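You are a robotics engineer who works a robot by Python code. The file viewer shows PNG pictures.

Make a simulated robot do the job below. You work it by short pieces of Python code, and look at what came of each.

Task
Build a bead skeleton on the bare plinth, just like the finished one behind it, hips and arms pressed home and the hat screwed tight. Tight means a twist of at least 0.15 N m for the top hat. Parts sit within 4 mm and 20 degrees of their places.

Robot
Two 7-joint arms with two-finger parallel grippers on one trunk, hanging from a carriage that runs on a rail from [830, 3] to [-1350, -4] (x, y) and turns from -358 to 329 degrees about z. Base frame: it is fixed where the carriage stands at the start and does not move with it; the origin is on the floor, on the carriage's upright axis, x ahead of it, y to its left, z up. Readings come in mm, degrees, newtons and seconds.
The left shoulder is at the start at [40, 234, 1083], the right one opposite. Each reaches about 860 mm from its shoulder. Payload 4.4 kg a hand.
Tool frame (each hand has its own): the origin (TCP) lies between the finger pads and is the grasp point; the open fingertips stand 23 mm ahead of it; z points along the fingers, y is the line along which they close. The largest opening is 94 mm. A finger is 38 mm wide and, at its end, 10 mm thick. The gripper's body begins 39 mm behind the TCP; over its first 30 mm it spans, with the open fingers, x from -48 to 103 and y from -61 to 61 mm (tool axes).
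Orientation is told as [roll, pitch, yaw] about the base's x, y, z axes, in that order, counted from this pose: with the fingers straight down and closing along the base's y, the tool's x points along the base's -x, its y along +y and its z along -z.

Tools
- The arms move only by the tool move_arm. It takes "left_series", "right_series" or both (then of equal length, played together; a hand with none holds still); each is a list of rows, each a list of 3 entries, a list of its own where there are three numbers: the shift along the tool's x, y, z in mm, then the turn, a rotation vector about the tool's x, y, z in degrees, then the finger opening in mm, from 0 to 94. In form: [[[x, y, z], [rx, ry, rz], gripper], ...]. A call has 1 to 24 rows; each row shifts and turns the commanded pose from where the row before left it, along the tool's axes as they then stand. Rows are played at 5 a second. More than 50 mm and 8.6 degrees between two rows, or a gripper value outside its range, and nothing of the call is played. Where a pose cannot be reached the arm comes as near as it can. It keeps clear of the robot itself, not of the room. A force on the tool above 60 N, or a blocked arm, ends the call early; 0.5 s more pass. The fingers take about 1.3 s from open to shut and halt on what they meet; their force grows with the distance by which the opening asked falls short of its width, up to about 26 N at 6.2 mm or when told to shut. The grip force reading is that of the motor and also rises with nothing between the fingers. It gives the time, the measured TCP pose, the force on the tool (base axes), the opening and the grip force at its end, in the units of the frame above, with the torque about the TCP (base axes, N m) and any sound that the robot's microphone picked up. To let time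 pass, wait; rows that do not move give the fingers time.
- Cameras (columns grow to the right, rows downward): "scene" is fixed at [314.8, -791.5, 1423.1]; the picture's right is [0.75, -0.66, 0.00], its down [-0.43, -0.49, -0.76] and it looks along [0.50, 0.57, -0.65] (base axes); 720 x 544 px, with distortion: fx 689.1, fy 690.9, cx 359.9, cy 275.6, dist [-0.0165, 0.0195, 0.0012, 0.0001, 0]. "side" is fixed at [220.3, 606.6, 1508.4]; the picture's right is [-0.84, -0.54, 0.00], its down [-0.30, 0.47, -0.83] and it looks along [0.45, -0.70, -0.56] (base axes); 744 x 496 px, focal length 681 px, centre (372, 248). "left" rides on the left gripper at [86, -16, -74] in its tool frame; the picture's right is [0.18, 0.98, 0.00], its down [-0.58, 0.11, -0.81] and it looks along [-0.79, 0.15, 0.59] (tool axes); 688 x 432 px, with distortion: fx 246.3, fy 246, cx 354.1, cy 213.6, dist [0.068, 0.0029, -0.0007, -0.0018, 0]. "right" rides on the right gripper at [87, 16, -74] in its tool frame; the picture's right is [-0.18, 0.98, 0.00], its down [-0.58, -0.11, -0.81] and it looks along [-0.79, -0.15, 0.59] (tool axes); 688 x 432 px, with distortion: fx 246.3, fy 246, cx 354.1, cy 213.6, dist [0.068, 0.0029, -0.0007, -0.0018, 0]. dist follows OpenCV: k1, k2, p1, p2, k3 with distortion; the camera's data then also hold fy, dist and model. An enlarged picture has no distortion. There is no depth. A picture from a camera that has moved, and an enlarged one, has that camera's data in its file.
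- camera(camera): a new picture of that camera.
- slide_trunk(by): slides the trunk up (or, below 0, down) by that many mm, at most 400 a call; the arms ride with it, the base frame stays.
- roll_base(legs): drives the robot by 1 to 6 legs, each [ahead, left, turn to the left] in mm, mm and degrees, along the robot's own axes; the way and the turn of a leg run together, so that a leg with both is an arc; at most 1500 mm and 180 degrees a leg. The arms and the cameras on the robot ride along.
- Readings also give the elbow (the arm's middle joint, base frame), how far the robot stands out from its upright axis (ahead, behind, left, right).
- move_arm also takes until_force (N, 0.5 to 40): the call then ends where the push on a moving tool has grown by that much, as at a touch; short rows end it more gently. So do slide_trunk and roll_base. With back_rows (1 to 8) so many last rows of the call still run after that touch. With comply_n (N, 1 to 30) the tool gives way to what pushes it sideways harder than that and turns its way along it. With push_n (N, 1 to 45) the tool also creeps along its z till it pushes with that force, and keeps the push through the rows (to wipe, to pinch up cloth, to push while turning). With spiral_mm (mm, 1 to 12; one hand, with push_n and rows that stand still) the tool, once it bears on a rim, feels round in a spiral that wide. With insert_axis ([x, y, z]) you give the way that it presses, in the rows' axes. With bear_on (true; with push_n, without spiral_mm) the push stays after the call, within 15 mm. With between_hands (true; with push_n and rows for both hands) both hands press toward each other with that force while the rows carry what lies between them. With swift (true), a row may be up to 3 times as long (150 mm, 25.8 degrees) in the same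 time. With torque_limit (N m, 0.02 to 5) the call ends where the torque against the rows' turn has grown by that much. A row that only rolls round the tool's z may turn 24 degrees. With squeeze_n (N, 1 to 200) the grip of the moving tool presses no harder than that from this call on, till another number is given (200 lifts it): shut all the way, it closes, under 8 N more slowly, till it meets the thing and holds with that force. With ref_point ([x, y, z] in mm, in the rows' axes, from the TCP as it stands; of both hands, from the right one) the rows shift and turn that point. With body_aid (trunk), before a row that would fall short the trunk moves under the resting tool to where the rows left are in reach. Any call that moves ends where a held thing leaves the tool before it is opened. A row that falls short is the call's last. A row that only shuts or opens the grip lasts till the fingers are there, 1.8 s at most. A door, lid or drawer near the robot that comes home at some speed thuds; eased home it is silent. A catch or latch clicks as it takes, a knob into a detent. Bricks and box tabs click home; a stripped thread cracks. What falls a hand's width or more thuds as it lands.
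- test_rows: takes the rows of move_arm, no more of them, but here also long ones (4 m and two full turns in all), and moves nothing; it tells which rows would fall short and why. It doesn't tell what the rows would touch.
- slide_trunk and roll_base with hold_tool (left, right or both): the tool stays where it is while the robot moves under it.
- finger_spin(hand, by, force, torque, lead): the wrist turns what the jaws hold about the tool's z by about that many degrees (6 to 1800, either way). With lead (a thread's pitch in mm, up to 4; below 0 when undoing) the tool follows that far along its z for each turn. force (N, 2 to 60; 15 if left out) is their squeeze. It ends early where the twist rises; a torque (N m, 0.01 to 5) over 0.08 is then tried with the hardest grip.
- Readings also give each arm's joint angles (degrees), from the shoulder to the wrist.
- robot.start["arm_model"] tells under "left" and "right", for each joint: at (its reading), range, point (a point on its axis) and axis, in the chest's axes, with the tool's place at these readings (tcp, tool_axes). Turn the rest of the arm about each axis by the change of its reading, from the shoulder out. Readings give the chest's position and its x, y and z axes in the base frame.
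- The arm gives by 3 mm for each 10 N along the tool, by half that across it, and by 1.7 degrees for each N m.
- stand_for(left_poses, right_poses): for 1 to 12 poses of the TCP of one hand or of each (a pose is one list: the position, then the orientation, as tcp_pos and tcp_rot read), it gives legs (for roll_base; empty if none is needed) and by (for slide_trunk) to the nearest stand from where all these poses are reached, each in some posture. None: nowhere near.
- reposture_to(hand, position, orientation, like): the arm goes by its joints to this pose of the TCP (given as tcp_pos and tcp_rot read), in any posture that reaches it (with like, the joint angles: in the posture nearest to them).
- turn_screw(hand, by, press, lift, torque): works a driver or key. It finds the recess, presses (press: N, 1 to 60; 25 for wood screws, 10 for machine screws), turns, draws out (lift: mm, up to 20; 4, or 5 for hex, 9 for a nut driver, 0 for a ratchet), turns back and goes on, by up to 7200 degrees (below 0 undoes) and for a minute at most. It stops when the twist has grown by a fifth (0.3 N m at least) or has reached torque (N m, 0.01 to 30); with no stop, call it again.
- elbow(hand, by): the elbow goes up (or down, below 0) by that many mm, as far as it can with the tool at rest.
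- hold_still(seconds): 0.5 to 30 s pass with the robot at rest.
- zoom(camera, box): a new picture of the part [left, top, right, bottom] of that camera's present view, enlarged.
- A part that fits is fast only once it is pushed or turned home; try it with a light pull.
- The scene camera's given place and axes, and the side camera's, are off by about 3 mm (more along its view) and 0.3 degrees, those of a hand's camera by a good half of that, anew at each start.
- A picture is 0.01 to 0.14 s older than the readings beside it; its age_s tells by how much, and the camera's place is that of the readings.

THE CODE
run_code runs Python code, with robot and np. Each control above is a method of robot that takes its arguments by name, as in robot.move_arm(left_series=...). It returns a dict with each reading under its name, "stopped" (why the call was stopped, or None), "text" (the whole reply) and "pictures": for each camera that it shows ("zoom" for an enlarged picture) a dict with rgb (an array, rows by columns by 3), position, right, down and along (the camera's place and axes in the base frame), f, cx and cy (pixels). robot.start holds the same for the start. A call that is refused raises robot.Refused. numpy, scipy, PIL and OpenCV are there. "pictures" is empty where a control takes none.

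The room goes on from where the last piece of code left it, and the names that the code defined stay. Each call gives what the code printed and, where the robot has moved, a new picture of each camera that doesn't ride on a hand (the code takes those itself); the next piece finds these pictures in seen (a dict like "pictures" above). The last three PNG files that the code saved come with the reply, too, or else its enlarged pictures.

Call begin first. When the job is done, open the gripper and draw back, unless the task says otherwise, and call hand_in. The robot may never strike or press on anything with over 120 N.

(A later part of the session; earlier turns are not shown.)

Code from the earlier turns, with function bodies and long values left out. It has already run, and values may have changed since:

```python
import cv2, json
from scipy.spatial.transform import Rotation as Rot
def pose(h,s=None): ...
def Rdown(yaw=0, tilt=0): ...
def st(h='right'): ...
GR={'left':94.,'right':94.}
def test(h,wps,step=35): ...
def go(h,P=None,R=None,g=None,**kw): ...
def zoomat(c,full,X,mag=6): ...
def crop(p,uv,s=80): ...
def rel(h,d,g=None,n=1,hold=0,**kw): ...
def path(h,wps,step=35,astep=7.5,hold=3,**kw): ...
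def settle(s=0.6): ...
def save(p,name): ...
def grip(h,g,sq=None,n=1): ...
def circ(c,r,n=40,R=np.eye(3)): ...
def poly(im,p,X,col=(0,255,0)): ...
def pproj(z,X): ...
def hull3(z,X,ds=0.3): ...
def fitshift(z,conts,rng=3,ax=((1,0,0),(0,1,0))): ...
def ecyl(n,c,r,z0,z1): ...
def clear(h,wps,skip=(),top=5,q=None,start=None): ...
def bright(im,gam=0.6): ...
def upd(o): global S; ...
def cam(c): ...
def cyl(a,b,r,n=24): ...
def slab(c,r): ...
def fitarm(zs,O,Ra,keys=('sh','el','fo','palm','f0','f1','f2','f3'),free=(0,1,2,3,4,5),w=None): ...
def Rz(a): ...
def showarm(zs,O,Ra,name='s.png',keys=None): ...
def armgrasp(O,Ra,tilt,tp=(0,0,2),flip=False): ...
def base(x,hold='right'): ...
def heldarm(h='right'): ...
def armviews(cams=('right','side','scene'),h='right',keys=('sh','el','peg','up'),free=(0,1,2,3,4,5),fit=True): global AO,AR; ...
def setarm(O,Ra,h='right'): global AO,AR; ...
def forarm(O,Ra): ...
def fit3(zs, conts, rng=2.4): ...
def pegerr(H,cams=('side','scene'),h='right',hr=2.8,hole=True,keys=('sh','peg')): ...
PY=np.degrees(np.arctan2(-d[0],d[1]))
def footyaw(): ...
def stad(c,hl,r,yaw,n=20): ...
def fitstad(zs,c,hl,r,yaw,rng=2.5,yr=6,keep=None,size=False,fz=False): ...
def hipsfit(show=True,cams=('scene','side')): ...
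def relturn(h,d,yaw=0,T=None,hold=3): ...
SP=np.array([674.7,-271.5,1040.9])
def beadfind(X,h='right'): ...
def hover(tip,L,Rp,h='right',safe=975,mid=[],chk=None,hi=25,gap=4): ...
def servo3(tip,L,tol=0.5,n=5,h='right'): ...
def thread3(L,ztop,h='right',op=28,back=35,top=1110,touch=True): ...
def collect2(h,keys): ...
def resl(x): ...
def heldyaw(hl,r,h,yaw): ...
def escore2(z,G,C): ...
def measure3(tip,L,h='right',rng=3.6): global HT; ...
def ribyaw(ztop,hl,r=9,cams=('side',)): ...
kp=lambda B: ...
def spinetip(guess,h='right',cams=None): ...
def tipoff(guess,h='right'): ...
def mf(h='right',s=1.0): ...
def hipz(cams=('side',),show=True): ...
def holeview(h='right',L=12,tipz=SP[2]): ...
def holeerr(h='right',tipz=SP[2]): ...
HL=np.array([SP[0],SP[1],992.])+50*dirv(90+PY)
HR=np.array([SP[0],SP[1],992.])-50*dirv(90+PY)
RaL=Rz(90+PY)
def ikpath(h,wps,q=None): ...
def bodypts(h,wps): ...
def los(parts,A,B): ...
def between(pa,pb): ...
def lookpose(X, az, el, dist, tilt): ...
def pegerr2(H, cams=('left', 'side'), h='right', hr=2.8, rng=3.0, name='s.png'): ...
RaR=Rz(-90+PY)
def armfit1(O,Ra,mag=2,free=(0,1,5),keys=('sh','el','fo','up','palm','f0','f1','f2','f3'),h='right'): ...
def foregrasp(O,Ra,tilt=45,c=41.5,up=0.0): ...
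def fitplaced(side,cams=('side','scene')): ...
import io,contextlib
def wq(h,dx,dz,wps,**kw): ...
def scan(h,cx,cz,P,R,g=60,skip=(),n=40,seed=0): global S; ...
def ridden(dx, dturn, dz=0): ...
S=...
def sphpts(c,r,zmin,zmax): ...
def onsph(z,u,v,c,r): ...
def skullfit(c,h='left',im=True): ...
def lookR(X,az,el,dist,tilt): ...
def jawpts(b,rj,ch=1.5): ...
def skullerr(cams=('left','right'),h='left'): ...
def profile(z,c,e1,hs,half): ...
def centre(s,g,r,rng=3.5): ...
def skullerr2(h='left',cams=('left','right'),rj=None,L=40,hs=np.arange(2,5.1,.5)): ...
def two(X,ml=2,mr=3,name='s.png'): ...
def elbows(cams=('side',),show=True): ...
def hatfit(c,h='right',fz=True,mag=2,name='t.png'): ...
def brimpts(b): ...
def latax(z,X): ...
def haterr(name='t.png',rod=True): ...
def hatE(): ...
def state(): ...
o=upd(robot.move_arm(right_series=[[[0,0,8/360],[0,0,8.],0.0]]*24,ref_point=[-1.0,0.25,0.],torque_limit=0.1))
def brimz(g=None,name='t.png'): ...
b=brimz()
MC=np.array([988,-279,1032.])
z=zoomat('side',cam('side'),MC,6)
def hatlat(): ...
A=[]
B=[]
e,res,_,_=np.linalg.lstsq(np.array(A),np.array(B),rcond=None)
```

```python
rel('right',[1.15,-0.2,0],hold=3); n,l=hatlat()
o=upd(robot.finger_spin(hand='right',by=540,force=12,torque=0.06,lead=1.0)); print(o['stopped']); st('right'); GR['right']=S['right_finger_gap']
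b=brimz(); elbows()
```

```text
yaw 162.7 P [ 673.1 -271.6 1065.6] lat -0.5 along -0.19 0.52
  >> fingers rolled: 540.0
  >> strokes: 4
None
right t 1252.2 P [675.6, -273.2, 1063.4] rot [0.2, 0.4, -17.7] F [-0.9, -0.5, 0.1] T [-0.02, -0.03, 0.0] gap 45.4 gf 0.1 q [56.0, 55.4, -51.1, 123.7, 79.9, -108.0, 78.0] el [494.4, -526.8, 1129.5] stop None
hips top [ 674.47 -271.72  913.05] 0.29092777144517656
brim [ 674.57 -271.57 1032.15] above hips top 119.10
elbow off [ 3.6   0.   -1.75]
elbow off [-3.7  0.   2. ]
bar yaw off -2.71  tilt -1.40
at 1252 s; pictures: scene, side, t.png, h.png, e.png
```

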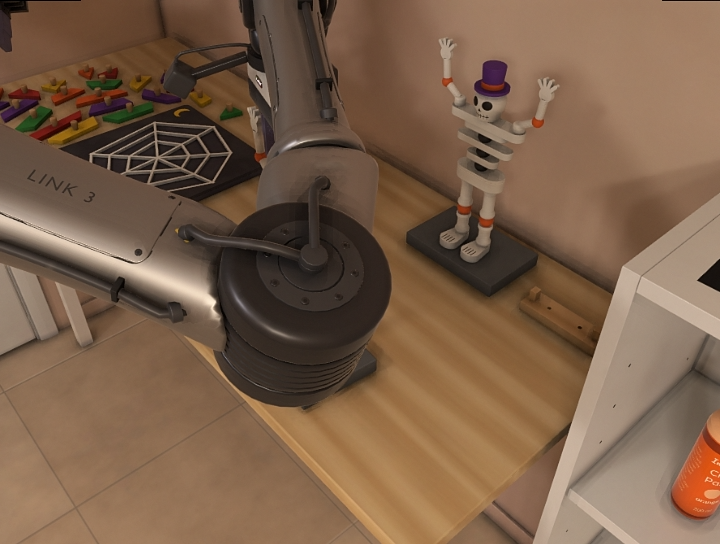

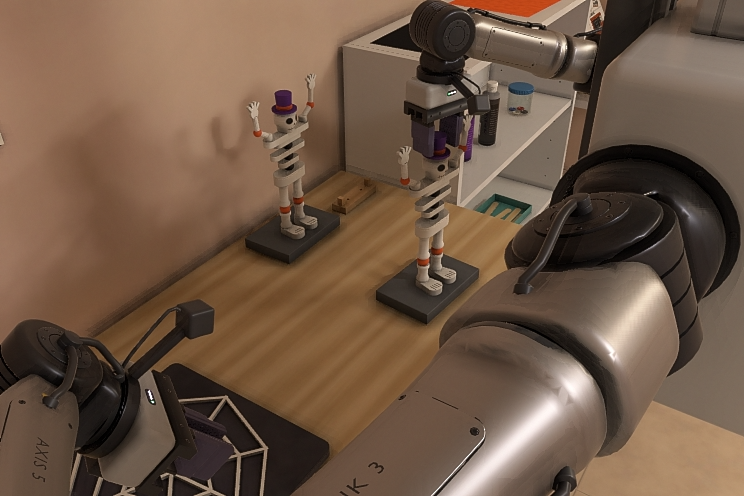

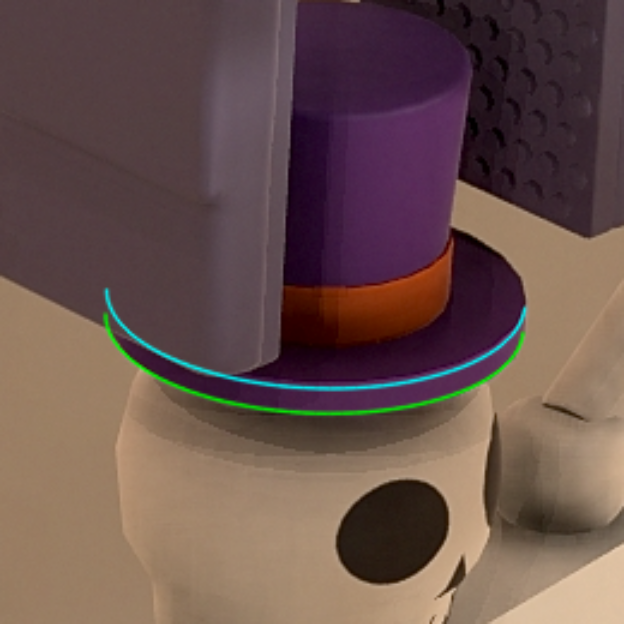

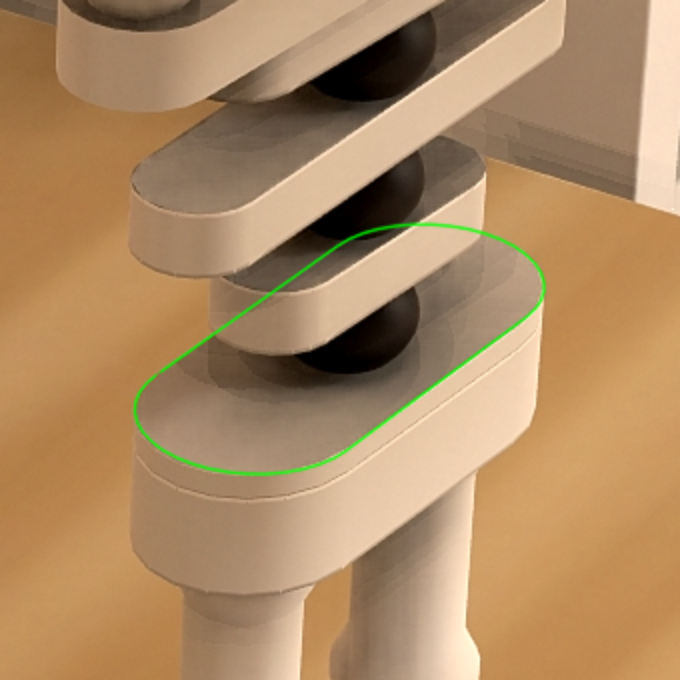

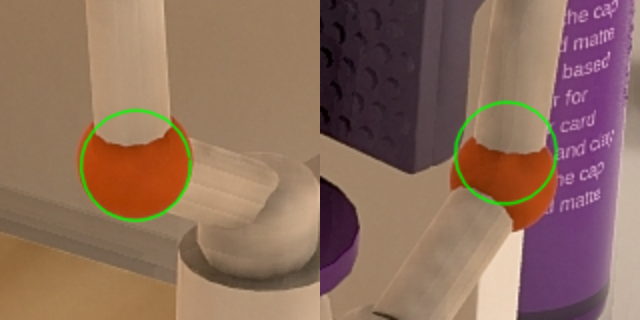

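```python
GR['right']=46.
ecyl('hat2',SP[:2],23,1032,1036); ecyl('hat3',SP[:2],15,1032,1064)
P,R=pose('right'); go('right',P+[0,0,8],None,step=4)
upd(robot.elbow(hand='right',by=60)); st('right')
go('right',[P[0],P[1],1125],None,step=8)
upd(robot.elbow(hand='right',by=60)); st('right')
Rc=Rdown(-90+PY,0); pr_=HR+RaR@np.array([30.5,0,61.5]); print(pr_)
w=[([pr_[0],pr_[1],1125],Rc,30),([pr_[0],pr_[1],1106],Rc,30)]
r=clear('right',w+[([pr_[0],pr_[1],1074],Rc,30)],top=5,skip=('armR',)); t=test('right',w); print(t); assert min(r.values())>5 and 'every row' in t
path('right',w,step=15); st('right')
def placed(cams=('right','side'),side='R',free=(0,1,2,5),h='right'):
    H,Ra=(HL,RaL) if side=='L' else (HR,RaR); Q=Rz(YB); H=np.array([SP[0],SP[1],0])+Q@(H-[SP[0],SP[1],0])+[0,0,DZ]; Ra=Q@Ra
    zs=[zoomat(c,cam(c),H+Ra@np.array([22,0,45.]),6 if c in('side','scene') else 2) for c in cams]
    O,R=fitarm(zs,H,Ra,keys=('sh','el','fo','palm','f0','f1','f2','f3'),free=free); p=O+R@np.array([30.5,0,61.5]); showarm(zs,O,R)
    a=lambda X:(np.degrees(np.arctan2(X[1]-SP[1],X[0]-SP[0]))-(90+PY if side=='L' else -90+PY)+180)%360-180
    print(side,'peg',O,'az %.2f'%a(O),'palm',p,'az %.2f'%a(p),'own yaw',Rot.from_matrix(R@(RaL if side=='L' else RaR).T).as_rotvec(degrees=True)); return O,R,p
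YB=-2.7; DZ=-0.9
O,R_,p=placed()
```

```text
right t 1254.5 P [674.1, -272.8, 1071.7] rot [0.2, 0.4, -17.7] F [-0.4, -0.2, 0.7] T [-0.01, 0.01, 0.01] gap 45.4 gf 0.0 q [77.1, 60.7, -75.9, 123.7, 86.8, -95.7, 79.8] el [495.0, -544.5, 1203.1] stop None
right t 1257.7 P [676.0, -273.4, 1125.9] rot [0.1, 0.5, -17.7] F [0.8, -0.6, 0.2] T [0.02, -0.02, 0.03] gap 45.4 gf 0.0 q [100.1, 61.0, -93.0, 122.8, 97.7, -92.2, 79.6] el [493.7, -545.3, 1272.9] stop None
[ 667.14 -351.64 1053.5 ]
ikerr 0.1 q [ 97.  72. -98. 122.  91. -87. 145.] el [ 434. -580. 1250.] [('body/armR', 35), ('finger/hat3', 39), ('finger/armL', 43), ('finger/hat2', 43), ('finger/skull2', 46)]
every row is in reach
pos err [ 1.44 -1.64  1.3 ]
right t 1261.0 P [665.7, -350.0, 1104.7] rot [0.0, 0.2, -95.3] F [0.2, -0.2, 0.2] T [-0.03, 0.0, 0.0] gap 29.8 gf 0.1 q [100.0, 72.0, -96.4, 122.2, 94.3, -90.8, 145.2] el [433.0, -578.8, 1257.6] stop None
R peg [ 667.6  -320.63  990.81] az -2.84 palm [ 661.52 -350.52 1052.31] az -4.08 own yaw [ 0.    0.   -6.11]
at 1261 s; pictures: scene, side, s.png
```

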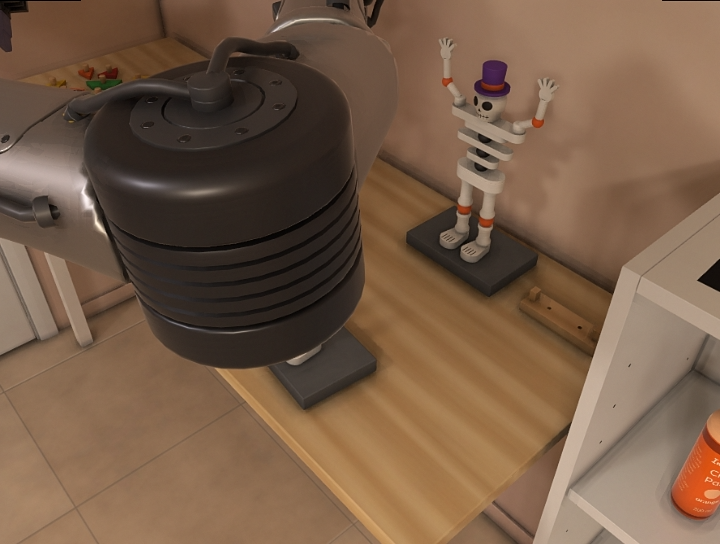

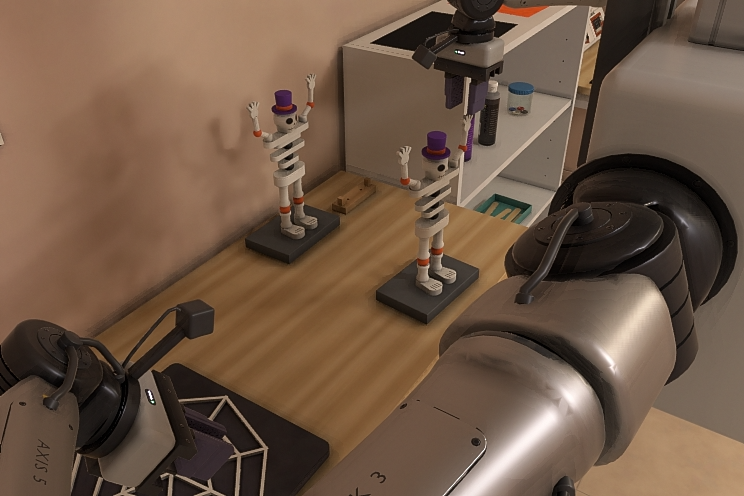

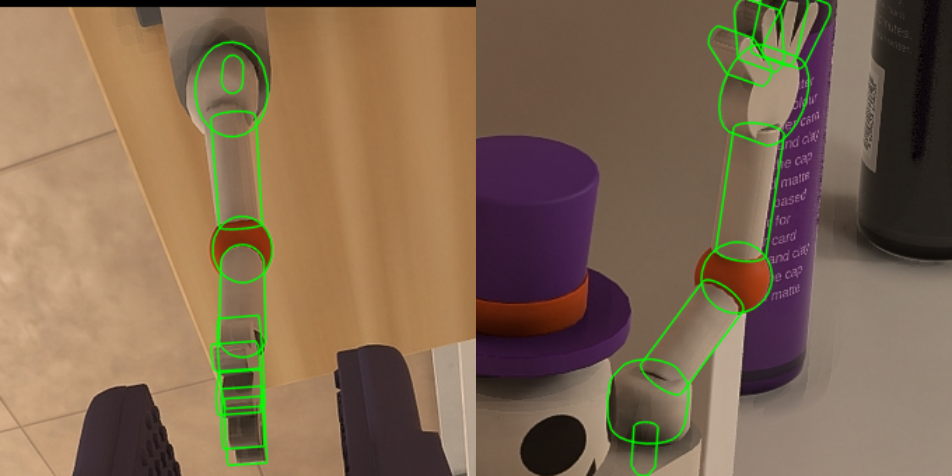

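```python
Pc=pr_+[0.3,0,0]; go('right',[Pc[0]-2,Pc[1],1076],Rc,step=3,until_force=2); mf(s=0.5)
for g in(24,20,16,12.5,9.4): grip('right',g,None,1)
mf(s=0.5); YB=-1.2; yw=elbows()
O,R_,p=placed(cams=('side',),side='L',free=(0,2,5))
```

```text
pos err [-2.06  0.76 -0.1 ]
right P [667.5, -352.6, 1076.2] meanF [-0.19, 0.35, -0.53] T [0.02, -0.02, -0.02] gap 29.8 gf 0.0
right P [667.6, -352.5, 1076.2] meanF [-0.33, -0.09, 0.06] T [0.01, 0.01, 0.03] gap 9.6 gf 0.0
elbow off [ 0.95  0.   -1.8 ]
elbow off [ 0.   0.  -2.7]
bar yaw off -0.35  tilt 0.34
L peg [ 681.85 -221.91  990.12] az -2.82 palm [ 683.57 -191.45 1051.62] az -0.94 own yaw [0.   0.   2.15]
at 1267 s; pictures: scene, side, e.png, s.png
```

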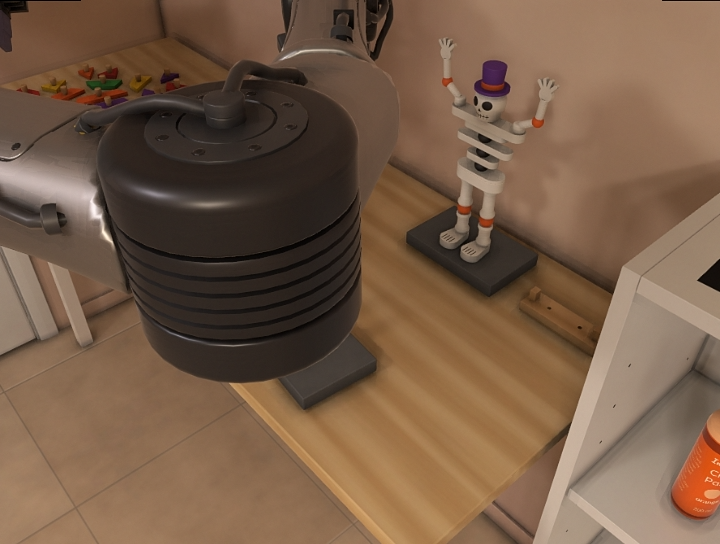

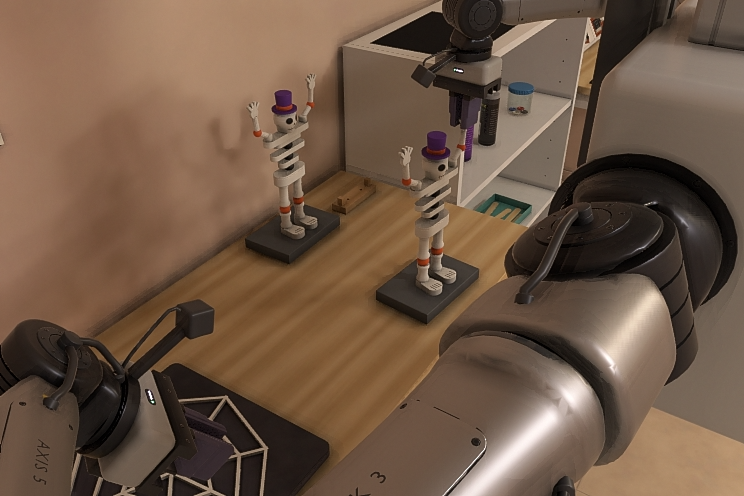

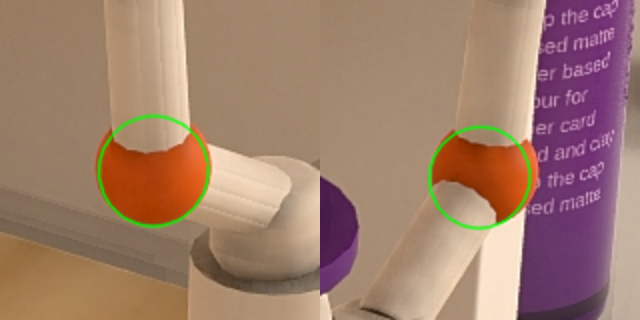

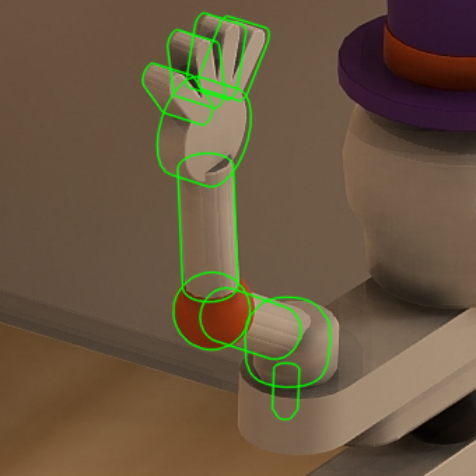

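```python
rel('right',[1.5,-0.1,0],hold=2); grip('right',30,None,2); yw=elbows()
P,R=pose('right'); go('right',[P[0],P[1],1120],None,step=8)
Rv=Rdown(20,0); w=[([SP[0],SP[1],1120],Rv,46),([SP[0],SP[1],1063.5],Rv,46)]
r=clear('right',w,top=4); assert min(r.values())>2
path('right',w[:1],step=15); go('right',*w[1],step=6)
def centrehat():
    A=[];B=[]
    for i in range(3):
        if i: upd(robot.move_arm(right_series=[[[0,0,0],[0,0,-22.5],46.]]*4+[[[0,0,0],[0,0,0],46.]]*3))
        n,l=hatlat(); A.append(n); B.append(l)
    e,res,_,_=np.linalg.lstsq(np.array(A),np.array(B),rcond=None); print('hat - axis',e,res); return e
e=centrehat()
if np.linalg.norm(e)>0.4: assert np.linalg.norm(e)<4; rel('right',[.9*e[0],.9*e[1],0],hold=3); hatlat()
def skullyaw(c=None,name='k.png'):
    c=np.array([SP[0],SP[1],1015.1]) if c is None else c
    z=zoomat('side',cam('side'),c,6); e1,e2=latax(z,c); Cs=hull3(z,sphpts(c,21.5,-8,8),.5); ks=(np.abs((Cs-c)@e1)>17); ds,_=fitshift(z,[(Cs,ks,1)],2,ax=(e1,e2*.01)); c=c+ds
    g=cv2.cvtColor(z['rgb'],cv2.COLOR_RGB2GRAY).astype(float); m=np.zeros(g.shape,np.uint8); cv2.fillPoly(m,[np.round(pproj(z,hull3(z,sphpts(c,19,-7,9),1))).astype(np.int32)],1)
    n,lab,stt,cen=cv2.connectedComponentsWithStats(((g<0.3*np.median(g[m>0]))&(z['rgb'][...,2]<1.3*z['rgb'][...,1]+12)).astype(np.uint8))
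    ids=[i for i in range(1,n) if m[int(cen[i,1]),int(cen[i,0])] and stt[i,4]>300]; i=max(ids,key=lambda i:stt[i,4]); ys,xs=np.nonzero(lab==i)
    X=np.array([onsph(z,u,v,c,21.5) for u,v in zip(xs[::3],ys[::3])])-c; a=np.degrees(np.arctan2(X[:,1],X[:,0]))%360; ea=np.percentile(a,[1,99]); print('eye',ea,'skull yaw off %.1f'%(ea.mean()+27.9-174.6)); return ea.mean()+27.9-174.6
skullyaw(); st('right')
```

```text
elbow off [-1.2  0.  -1.9]
elbow off [ 1.1   0.   -1.55]
bar yaw off 0.86  tilt -0.13
ikerr 0.0 q [ 92.  61. -95. 124.  89. -87.  43.] el [ 497. -546. 1243.] [('finger/hat2', 5), ('finger/hat3', 8), ('finger/skull2', 9), ('finger/armL', 14)]
pos err [-1.5  0.8 -1.9]
yaw 19.9 P [ 673.5 -270.8 1063.3] lat -0.49 along 1.49 0.47
yaw 109.8 P [ 673.7 -271.2 1062.6] lat 0.76 along 1.15 0.47
yaw -160.1 P [ 673.8 -271.4 1062.2] lat 1.1 along 3.5 0.53
hat - axis [-0.61 -0.91] [0.19]
yaw -160.4 P [ 673.3 -272.8 1061.3] lat 0.03 along 2.29 0.53
eye [131.86 162.74] skull yaw off 0.6
right t 1281.2 P [673.3, -272.8, 1061.3] rot [0.1, -0.1, -160.4] F [0.2, 1.2, 0.4] T [0.01, 0.01, -0.02] gap 46.2 gf 0.0 q [94.2, 61.2, -97.2, 124.2, 89.7, -86.0, -136.8] el [496.7, -546.0, 1252.4] stop None
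at 1281 s; pictures: scene, side, e.png
```

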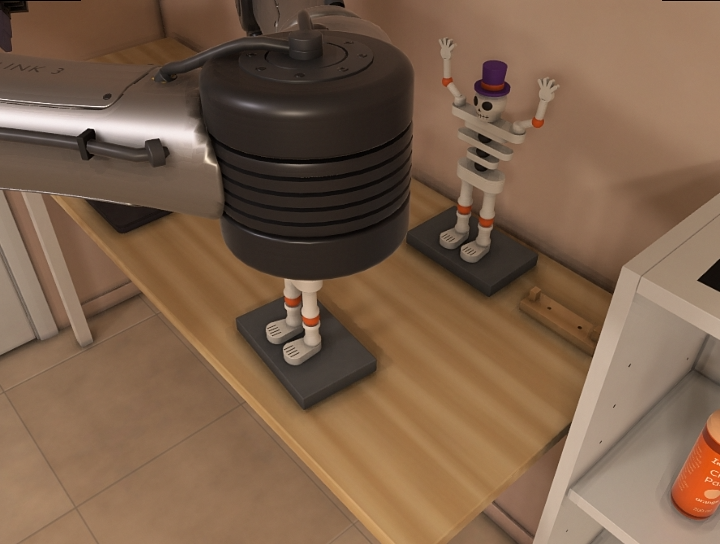

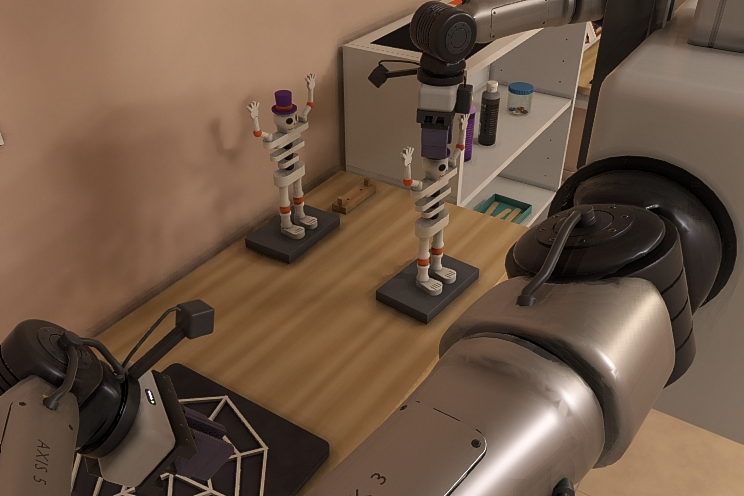

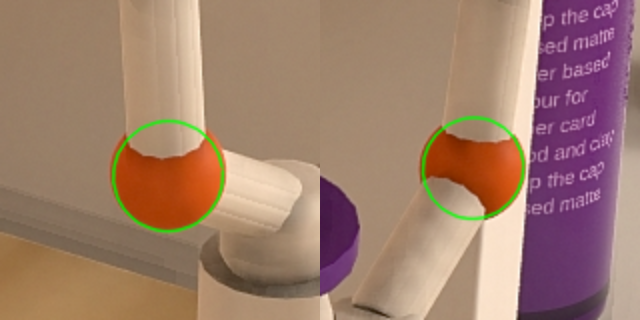

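```python
def quiet(f,*a,**k):
    with contextlib.redirect_stdout(io.StringIO()): return f(*a,**k)
def leftelbow():
    E=HL+RaL@np.array([26.3,0,23.7]); z=zoomat('side',cam('side'),E,6); rgb=z['rgb'].astype(float); m=(rgb[...,0]>1.9*rgb[...,1])&(rgb[...,0]>60); uv=pproj(z,E); yy,xx=np.mgrid[:m.shape[0],:m.shape[1]]
    m&=(np.abs(xx-uv[0])<90)&(np.abs(yy-uv[1])<45); u=(np.percentile(xx[m],.5)+np.percentile(xx[m],99.5))/2
    du=pproj(z,np.array([SP[0],SP[1],0])+Rz(1)@(E-[SP[0],SP[1],0]))[0]-uv[0]; return (u-uv[0])/du
def tz(n=4):
    v=[]
    for i in range(n): settle(0.5); v.append(S['right_torque'][2])
    return float(np.mean(v))
def steps(n,deg=24,lim=0.08,drag=2.5,stp=8):
    y0=leftelbow(); k0=quiet(skullyaw)
    for i in range(n):
        if S['right_joint angles'][6]+deg>160: print('wrist end'); return 'wrist'
        m=max(1,int(round(deg/stp))); o=upd(robot.move_arm(right_series=[[[0,0,deg/m/360],[0,0,deg/m],0.0]]*m,torque_limit=lim)); t=tz(1); y=leftelbow(); k=quiet(skullyaw)
        print('yaw %.1f'%S['right_tcp_rot'][2],'z',S['right_tcp_pos'][2],'F',S['right_mean force'],'T',S['right_torque'],'bar %.1f skull %.1f'%(y,k),(o['stopped'] or '')[:90])
        if o['stopped'] or t>lim: return 'torque'
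        if y<y0-drag or k<k0-drag-1.5: return 'drag'
    return 'on'
print(leftelbow()); grip('right',0,200,3); mf(s=0.5)
r_=steps(12); print(r_)
```

```text
0.8896565077668708
right P [673.3, -272.8, 1061.3] meanF [-0.54, -0.1, -0.01] T [0.02, 0.02, 0.0] gap 29.2 gf 26.3
yaw 175.8 z 1062.5 F [-0.34, -1.0, 0.41] T [-0.1, 0.02, -0.01] bar 0.3 skull 2.4 
yaw 151.8 z 1062.5 F [0.39, -0.24, -0.11] T [0.0, 0.01, 0.0] bar 0.3 skull 1.9 
yaw 128.0 z 1061.4 F [0.22, -0.69, -0.18] T [-0.1, 0.04, 0.0] bar 0.2 skull 2.0 
yaw 104.1 z 1063.1 F [-0.03, 0.0, -0.27] T [0.0, 0.0, 0.0] bar 0.8 skull 2.3 
yaw 79.7 z 1063.6 F [-0.03, 0.0, -0.52] T [-0.03, -0.07, -0.03] bar 0.5 skull 2.2 
yaw 55.8 z 1063.4 F [0.29, -0.07, -0.17] T [0.03, 0.0, 0.0] bar 1.1 skull 2.3 
yaw 31.9 z 1062.1 F [0.29, -0.2, -2.11] T [0.06, -0.07, -0.02] bar 0.5 skull 2.1 
yaw 8.1 z 1064.1 F [0.46, -0.1, -1.94] T [-0.01, -0.03, 0.05] bar 0.5 skull 2.8 
yaw -16.3 z 1064.0 F [-0.01, 0.27, -2.1] T [0.02, 0.04, 0.01] bar 0.8 skull 2.1 
yaw -40.2 z 1063.7 F [-0.04, -0.36, -1.51] T [-0.03, -0.04, -0.02] bar 0.4 skull 2.4 
yaw -64.3 z 1064.0 F [0.16, -0.19, -2.26] T [0.0, -0.02, -0.02] bar 0.3 skull 2.4 
yaw -88.1 z 1063.8 F [-0.34, -0.03, -1.51] T [-0.08, 0.03, 0.04] bar 0.1 skull 2.2 
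on
at 1301 s; pictures: scene, side, 2298_zoom.png, 2302_zoom.png, 2304_zoom.png
```

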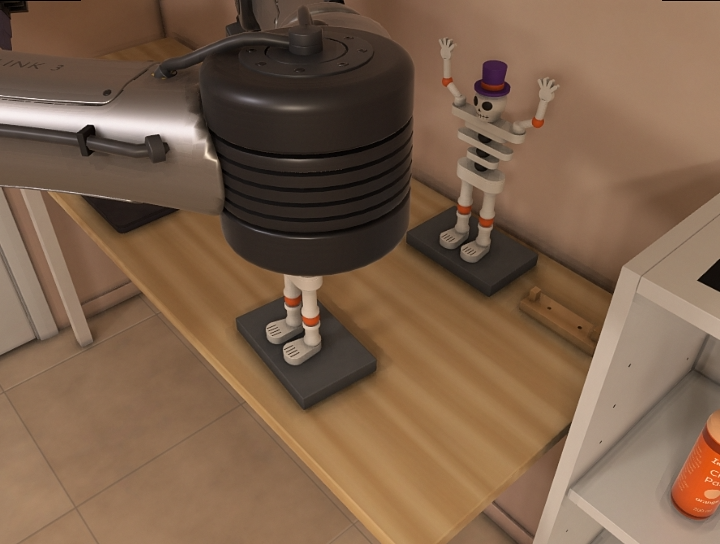

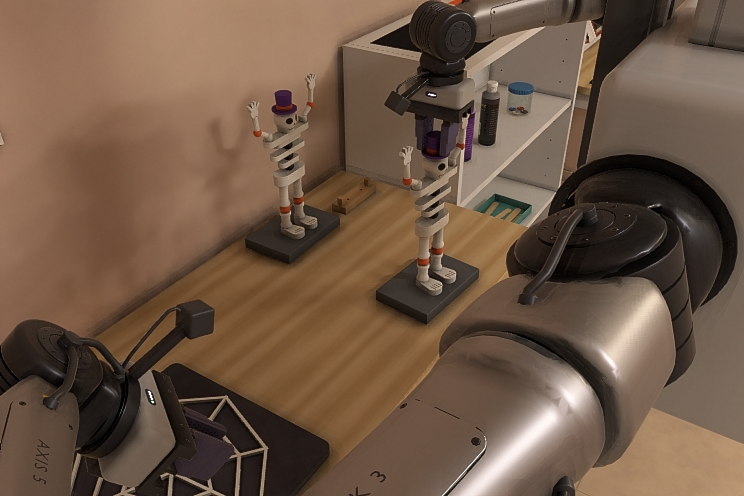

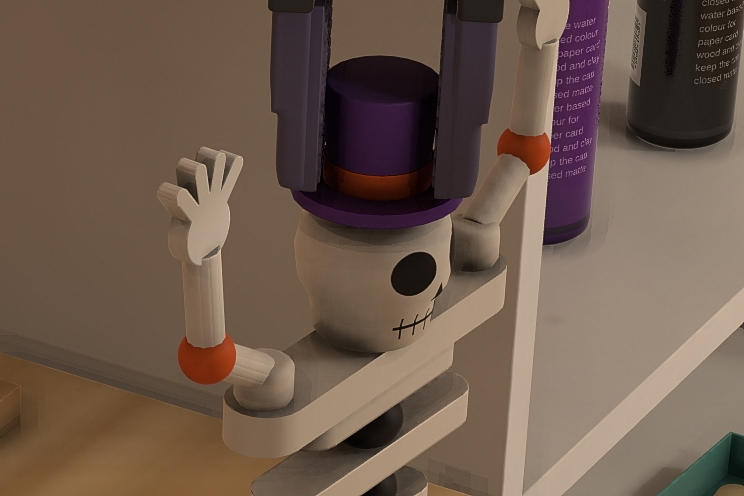

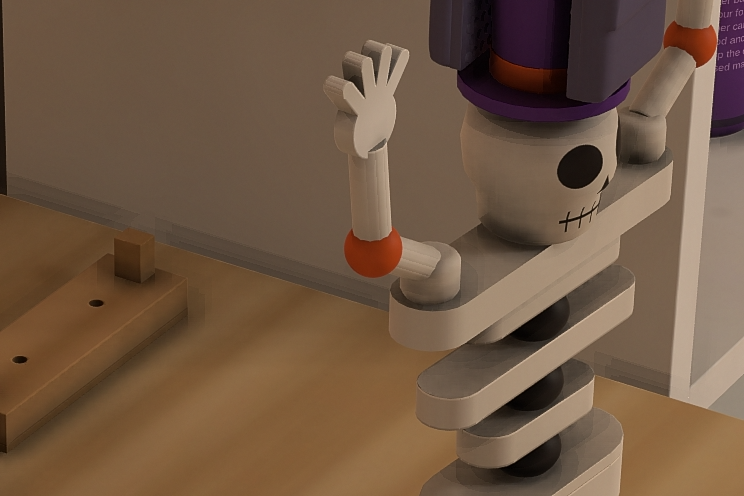

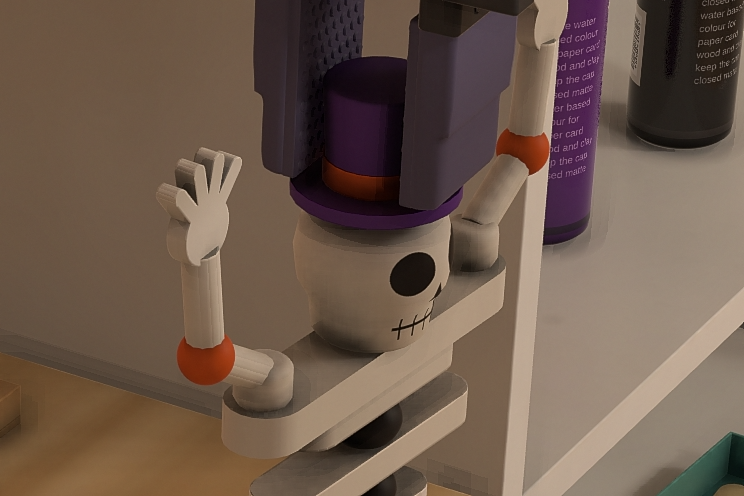

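```python
rel('right',[0,0,-0.8],hold=2); mf(s=0.5)
grip('right',46,None,2); b=brimz()
upd(robot.move_arm(right_series=[[[0,0,0],[0,0,-22.],46.]]*4+[[[0,0,0],[0,0,0],46.]]*2)); e=centrehat()
if np.linalg.norm(e)>0.5: assert np.linalg.norm(e)<4; rel('right',[.8*e[0],.8*e[1],0],hold=3); hatlat()
grip('right',0,200,3); rel('right',[0,0,-0.4],hold=1); mf(s=0.5)
r_=steps(11); print(r_)
```

```text
right P [674.7, -273.0, 1061.3] meanF [-0.6, -0.15, -1.62] T [0.03, 0.09, 0.03] gap 29.2 gf 25.7
hips top [ 674.62 -271.72  912.85] 0.290674903027653
brim [ 674.39 -271.66 1031.3 ] above hips top 118.45
yaw -0.1 P [ 674.5 -273.1 1060.9] lat 0.23 along 2.09 0.49
yaw 89.8 P [ 674.4 -272.6 1061.2] lat -0.4 along 1.61 0.43
yaw 180.0 P [ 674.7 -272.4 1061.7] lat 0.45 along 1.65 0.53
hat - axis [ 0.38 -0.18] [0.23]
right P [674.7, -272.6, 1060.9] meanF [-0.31, -0.65, 0.91] T [0.0, 0.0, 0.02] gap 29.1 gf 26.3
Traceback (most recent call last):
  File "code224", line 6, in <module>
    r_=steps(11); print(r_)
  File "code223", line 15, in steps
    m=max(1,int(round(deg/stp))); o=upd(robot.move_arm(right_series=[[[0,0,deg/m/360],[0,0,deg/m],0.0]]*m,torque_limit=lim)); t=tz(1); y=leftelbow(); k=quiet(skullyaw)
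                                                                                                                                                        ~~~~~^^^^^^^^^^
  File "code223", line 2, in quiet
    with contextlib.redirect_stdout(io.StringIO()): return f(*a,**k)
                                                           ~^^^^^^^^
  File "code222", line 19, in skullyaw
    ids=[i for i in range(1,n) if m[int(cen[i,1]),int(cen[i,0])] and stt[i,4]>300]; i=max(ids,key=lambda i:stt[i,4]); ys,xs=np.nonzero(lab==i)
                                                                                      ~~~^^^^^^^^^^^^^^^^^^^^^^^^^^^
ValueError: max() iterable argument is empty
at 1312 s; pictures: scene, side, t.png, h.png
```

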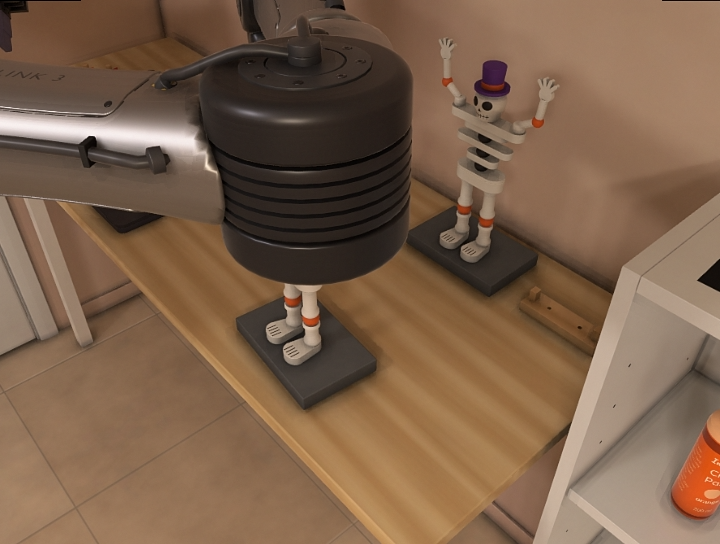

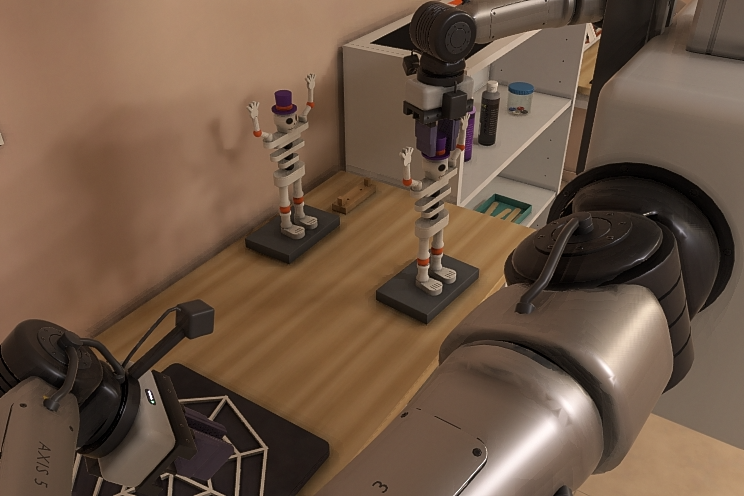

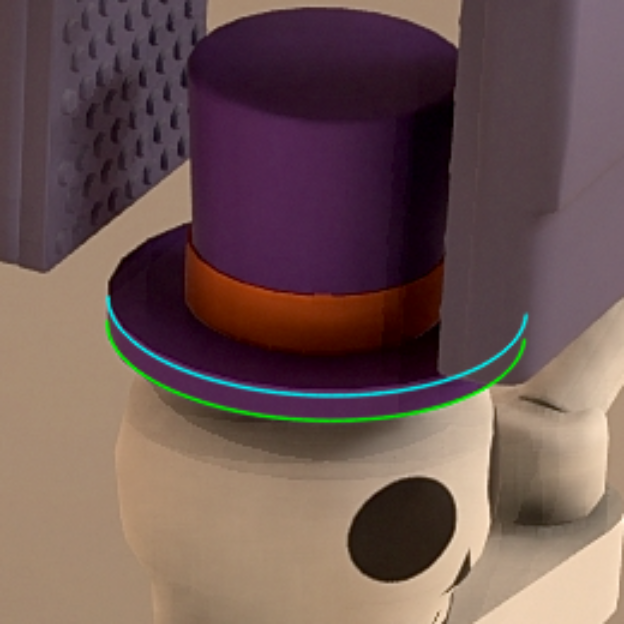

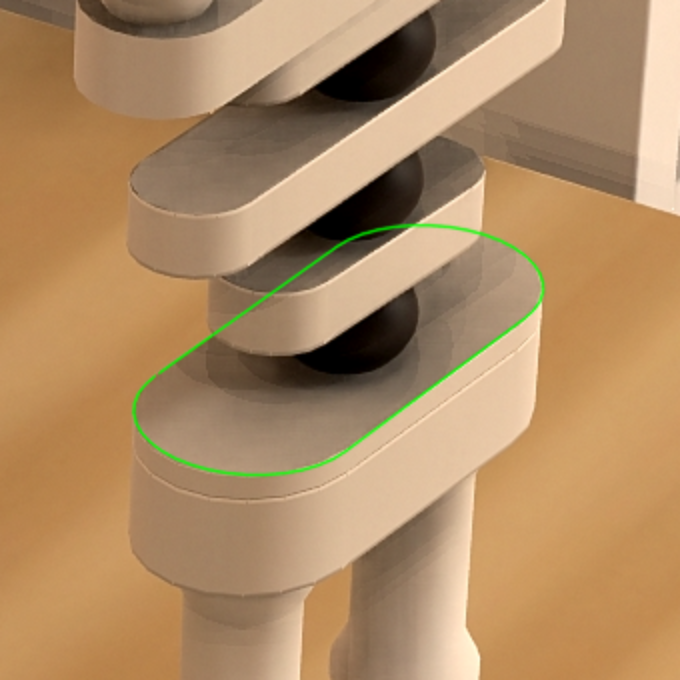

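```python
def skullyaw(c=None):
    c=np.array([SP[0],SP[1],1015.1]) if c is None else c
    z=zoomat('side',cam('side'),c,6); e1,e2=latax(z,c); Cs=hull3(z,sphpts(c,21.5,-8,8),.5); ks=(np.abs((Cs-c)@e1)>17); ds,_=fitshift(z,[(Cs,ks,1)],2,ax=(e1,e2*.01)); c=c+ds
    g=cv2.GaussianBlur(cv2.cvtColor(z['rgb'],cv2.COLOR_RGB2GRAY).astype(float),(0,0),1); m=np.zeros(g.shape,np.uint8); cv2.fillPoly(m,[np.round(pproj(z,hull3(z,sphpts(c,20.5,-9,6),1))).astype(np.int32)],1)
    lo=np.percentile(g[m>0],3); th=lo+0.35*(np.median(g[m>0])-lo)
    dark=cv2.morphologyEx(((g<th)&(m>0)).astype(np.uint8),cv2.MORPH_OPEN,np.ones((9,9),np.uint8)); n,lab,stt,cen=cv2.connectedComponentsWithStats(dark)
    ids=[i for i in range(1,n) if 600<stt[i,4]<2400 and 0.7<stt[i,2]/stt[i,3]<1.4]
    if not ids: return np.nan
    i=max(ids,key=lambda i:stt[i,4]); ys,xs=np.nonzero(lab==i)
    X=np.array([onsph(z,u,v,c,21.5) for u,v in zip(xs[::3],ys[::3])])-c; a=np.degrees(np.arctan2(X[:,1],X[:,0]))%360; ea=np.percentile(a,[1,99]); print('eye',ea,'skull yaw off %.1f'%(ea.mean()+27.9-174.6)); return ea.mean()+27.9-174.6
st('right'); print(leftelbow(),skullyaw())
r_=steps(15,deg=16); print(r_)
```

```text
right t 1312.0 P [674.7, -272.8, 1060.9] rot [-0.2, 0.1, 156.0] F [0.1, -0.2, 0.0] T [0.03, 0.01, -0.03] gap 29.1 gf 26.1 q [94.8, 61.2, -97.1, 124.1, 90.4, -86.1, -93.2] el [494.5, -548.9, 1243.0] stop None
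eye [132.33 164.82] skull yaw off 1.9
0.06841475914369446 1.8739533385164293
yaw 140.0 z 1062.1 F [0.03, 0.31, 0.03] T [-0.05, 0.05, -0.03] bar 0.1 skull 2.2 
yaw 123.6 z 1062.1 F [-0.02, 0.13, 0.12] T [0.03, -0.02, -0.03] bar 0.3 skull 2.1 
yaw 108.0 z 1062.1 F [0.11, -0.02, -0.12] T [0.0, -0.01, -0.01] bar 0.2 skull 2.0 
yaw 91.7 z 1062.0 F [0.25, -0.44, 0.09] T [-0.02, 0.01, 0.0] bar 0.2 skull 1.8 
yaw 76.0 z 1062.0 F [-0.54, -0.39, -0.1] T [0.01, 0.02, -0.01] bar 0.1 skull 1.9 
yaw 60.1 z 1061.9 F [0.03, 0.29, 0.14] T [0.0, 0.0, 0.01] bar 0.3 skull 1.2 
yaw 43.8 z 1061.9 F [0.1, -0.55, 0.29] T [-0.07, -0.12, 0.02] bar 0.2 skull 1.3 
yaw 27.7 z 1062.0 F [-0.25, -0.35, 0.47] T [-0.05, -0.04, 0.03] bar 0.1 skull 1.8 
yaw 12.1 z 1061.6 F [-0.28, 0.1, -0.05] T [0.01, -0.04, -0.01] bar 0.3 skull 2.6 
yaw -4.2 z 1063.6 F [0.4, 0.17, 0.0] T [-0.01, -0.02, -0.02] bar 0.5 skull 2.2 
yaw -20.0 z 1061.1 F [0.23, -0.06, -0.34] T [0.0, 0.03, 0.03] bar 0.5 skull 2.5 
yaw -36.3 z 1060.7 F [-0.18, -0.03, 0.14] T [0.03, -0.01, -0.01] bar 0.5 skull 2.6 
yaw -52.3 z 1061.3 F [-0.02, -0.44, -0.16] T [0.0, -0.02, 0.0] bar 0.8 skull 2.7 
yaw -67.9 z 1061.5 F [0.21, 0.03, 0.02] T [-0.03, -0.02, 0.02] bar 0.8 skull 2.4 
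yaw -84.3 z 1062.2 F [0.35, 0.35, 0.12] T [-0.01, -0.02, 0.04] bar 0.8 skull 2.3 
on
at 1332 s; pictures: scene, side, 2427_zoom.png, 2431_zoom.png, 2433_zoom.png
```

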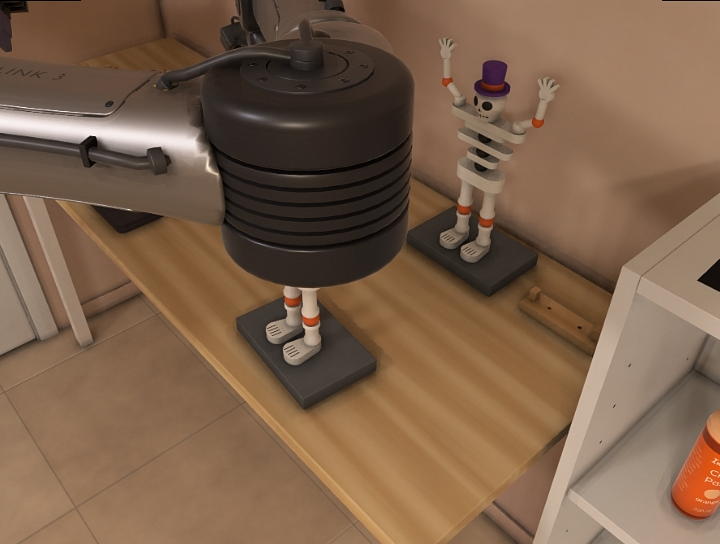

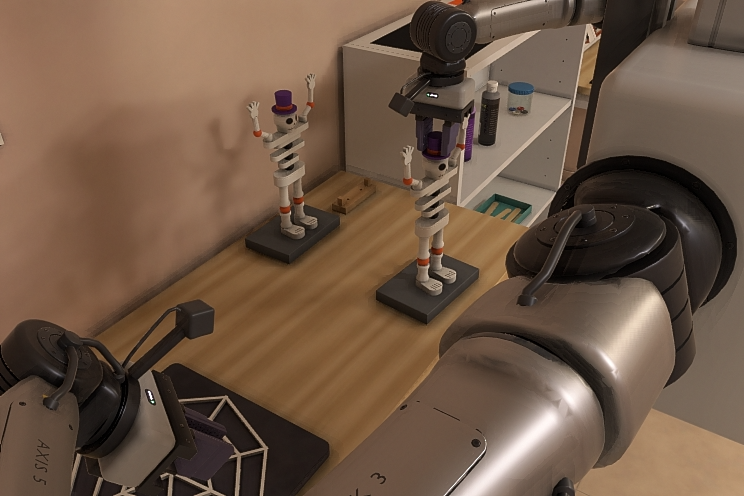

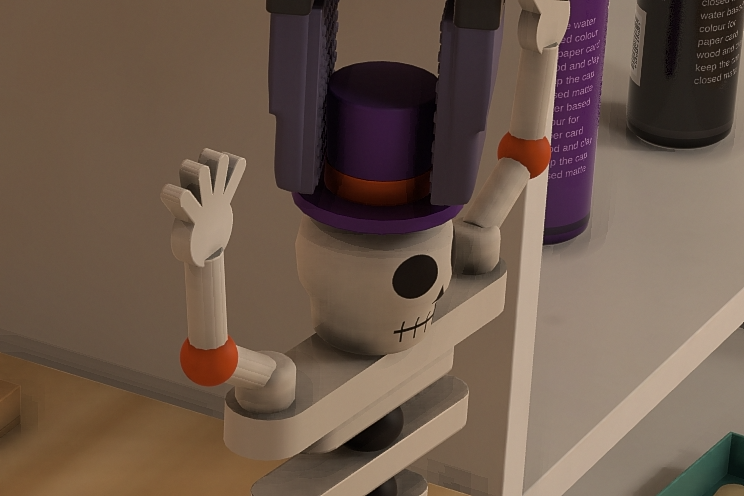

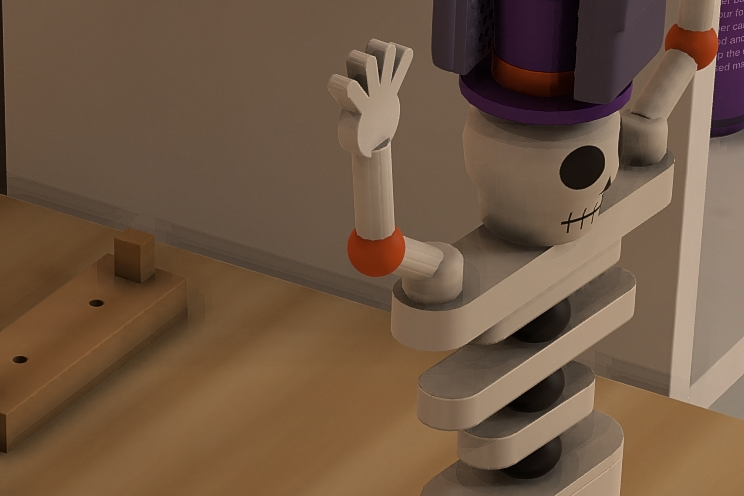

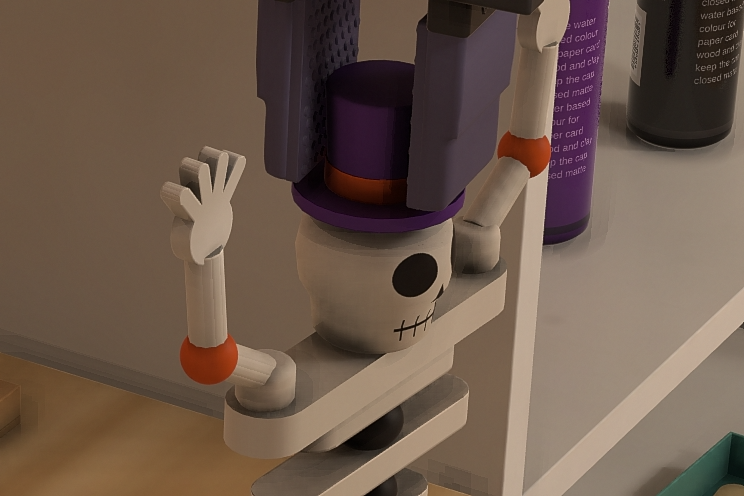

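```python
print('torque now',tz(4))
grip('right',46,None,2); b=brimz()
upd(robot.move_arm(right_series=[[[0,0,0],[0,0,-21.],46.]]*4+[[[0,0,0],[0,0,0],46.]]*2)); e=centrehat()
if np.linalg.norm(e)>0.5: assert np.linalg.norm(e)<4; rel('right',[.8*e[0],.8*e[1],0],hold=3); hatlat()
print('torque open',tz(4))
grip('right',0,200,3); rel('right',[0,0,-0.4],hold=1); mf(s=0.5)
r_=steps(15,deg=16); print(r_)
```

```text
torque now -0.004999999999999999
hips top [ 674.67 -271.72  912.85] 0.2884643118227522
brim [ 674.52 -271.59 1030.75] above hips top 117.90
yaw -0.4 P [ 674.2 -272.6 1061.9] lat 0.17 along 0.63 0.5
yaw 89.9 P [ 674.7 -272.  1060.6] lat 0.52 along 2.35 0.42
yaw 179.7 P [ 674.6 -272.7 1060.6] lat 0.23 along 2.04 0.54
hat - axis [-0.51  0.06] [0.08]
yaw 179.6 P [ 674.5 -272.6 1060.5] lat 0.31 along 2.18 0.53
torque open -0.025
right P [674.5, -272.7, 1060.5] meanF [-0.03, -0.33, 0.09] T [0.04, 0.03, 0.0] gap 29.4 gf 25.8
yaw 163.7 z 1060.5 F [0.29, 0.13, -0.02] T [0.03, -0.02, -0.01] bar 0.5 skull 1.7 
yaw 148.0 z 1060.4 F [0.01, 0.05, 0.33] T [0.0, 0.04, -0.01] bar 0.5 skull 1.9 
yaw 131.8 z 1060.4 F [-0.09, -0.03, 0.2] T [-0.02, -0.01, -0.01] bar 0.5 skull 1.8 
yaw 116.1 z 1060.3 F [0.06, 0.06, 0.0] T [0.0, 0.02, 0.02] bar 0.5 skull 1.5 
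yaw 99.7 z 1061.5 F [0.08, 0.01, -0.26] T [-0.01, -0.04, 0.03] bar -0.3 skull 1.4 
yaw 83.7 z 1061.0 F [0.55, 0.15, -0.15] T [0.01, -0.07, 0.0] bar -1.6 skull -0.2 
yaw 67.7 z 1060.8 F [0.17, -0.24, -0.22] T [-0.02, -0.04, -0.02] bar -2.3 skull -1.1 
drag
at 1356 s; pictures: scene, side, t.png, h.png
```

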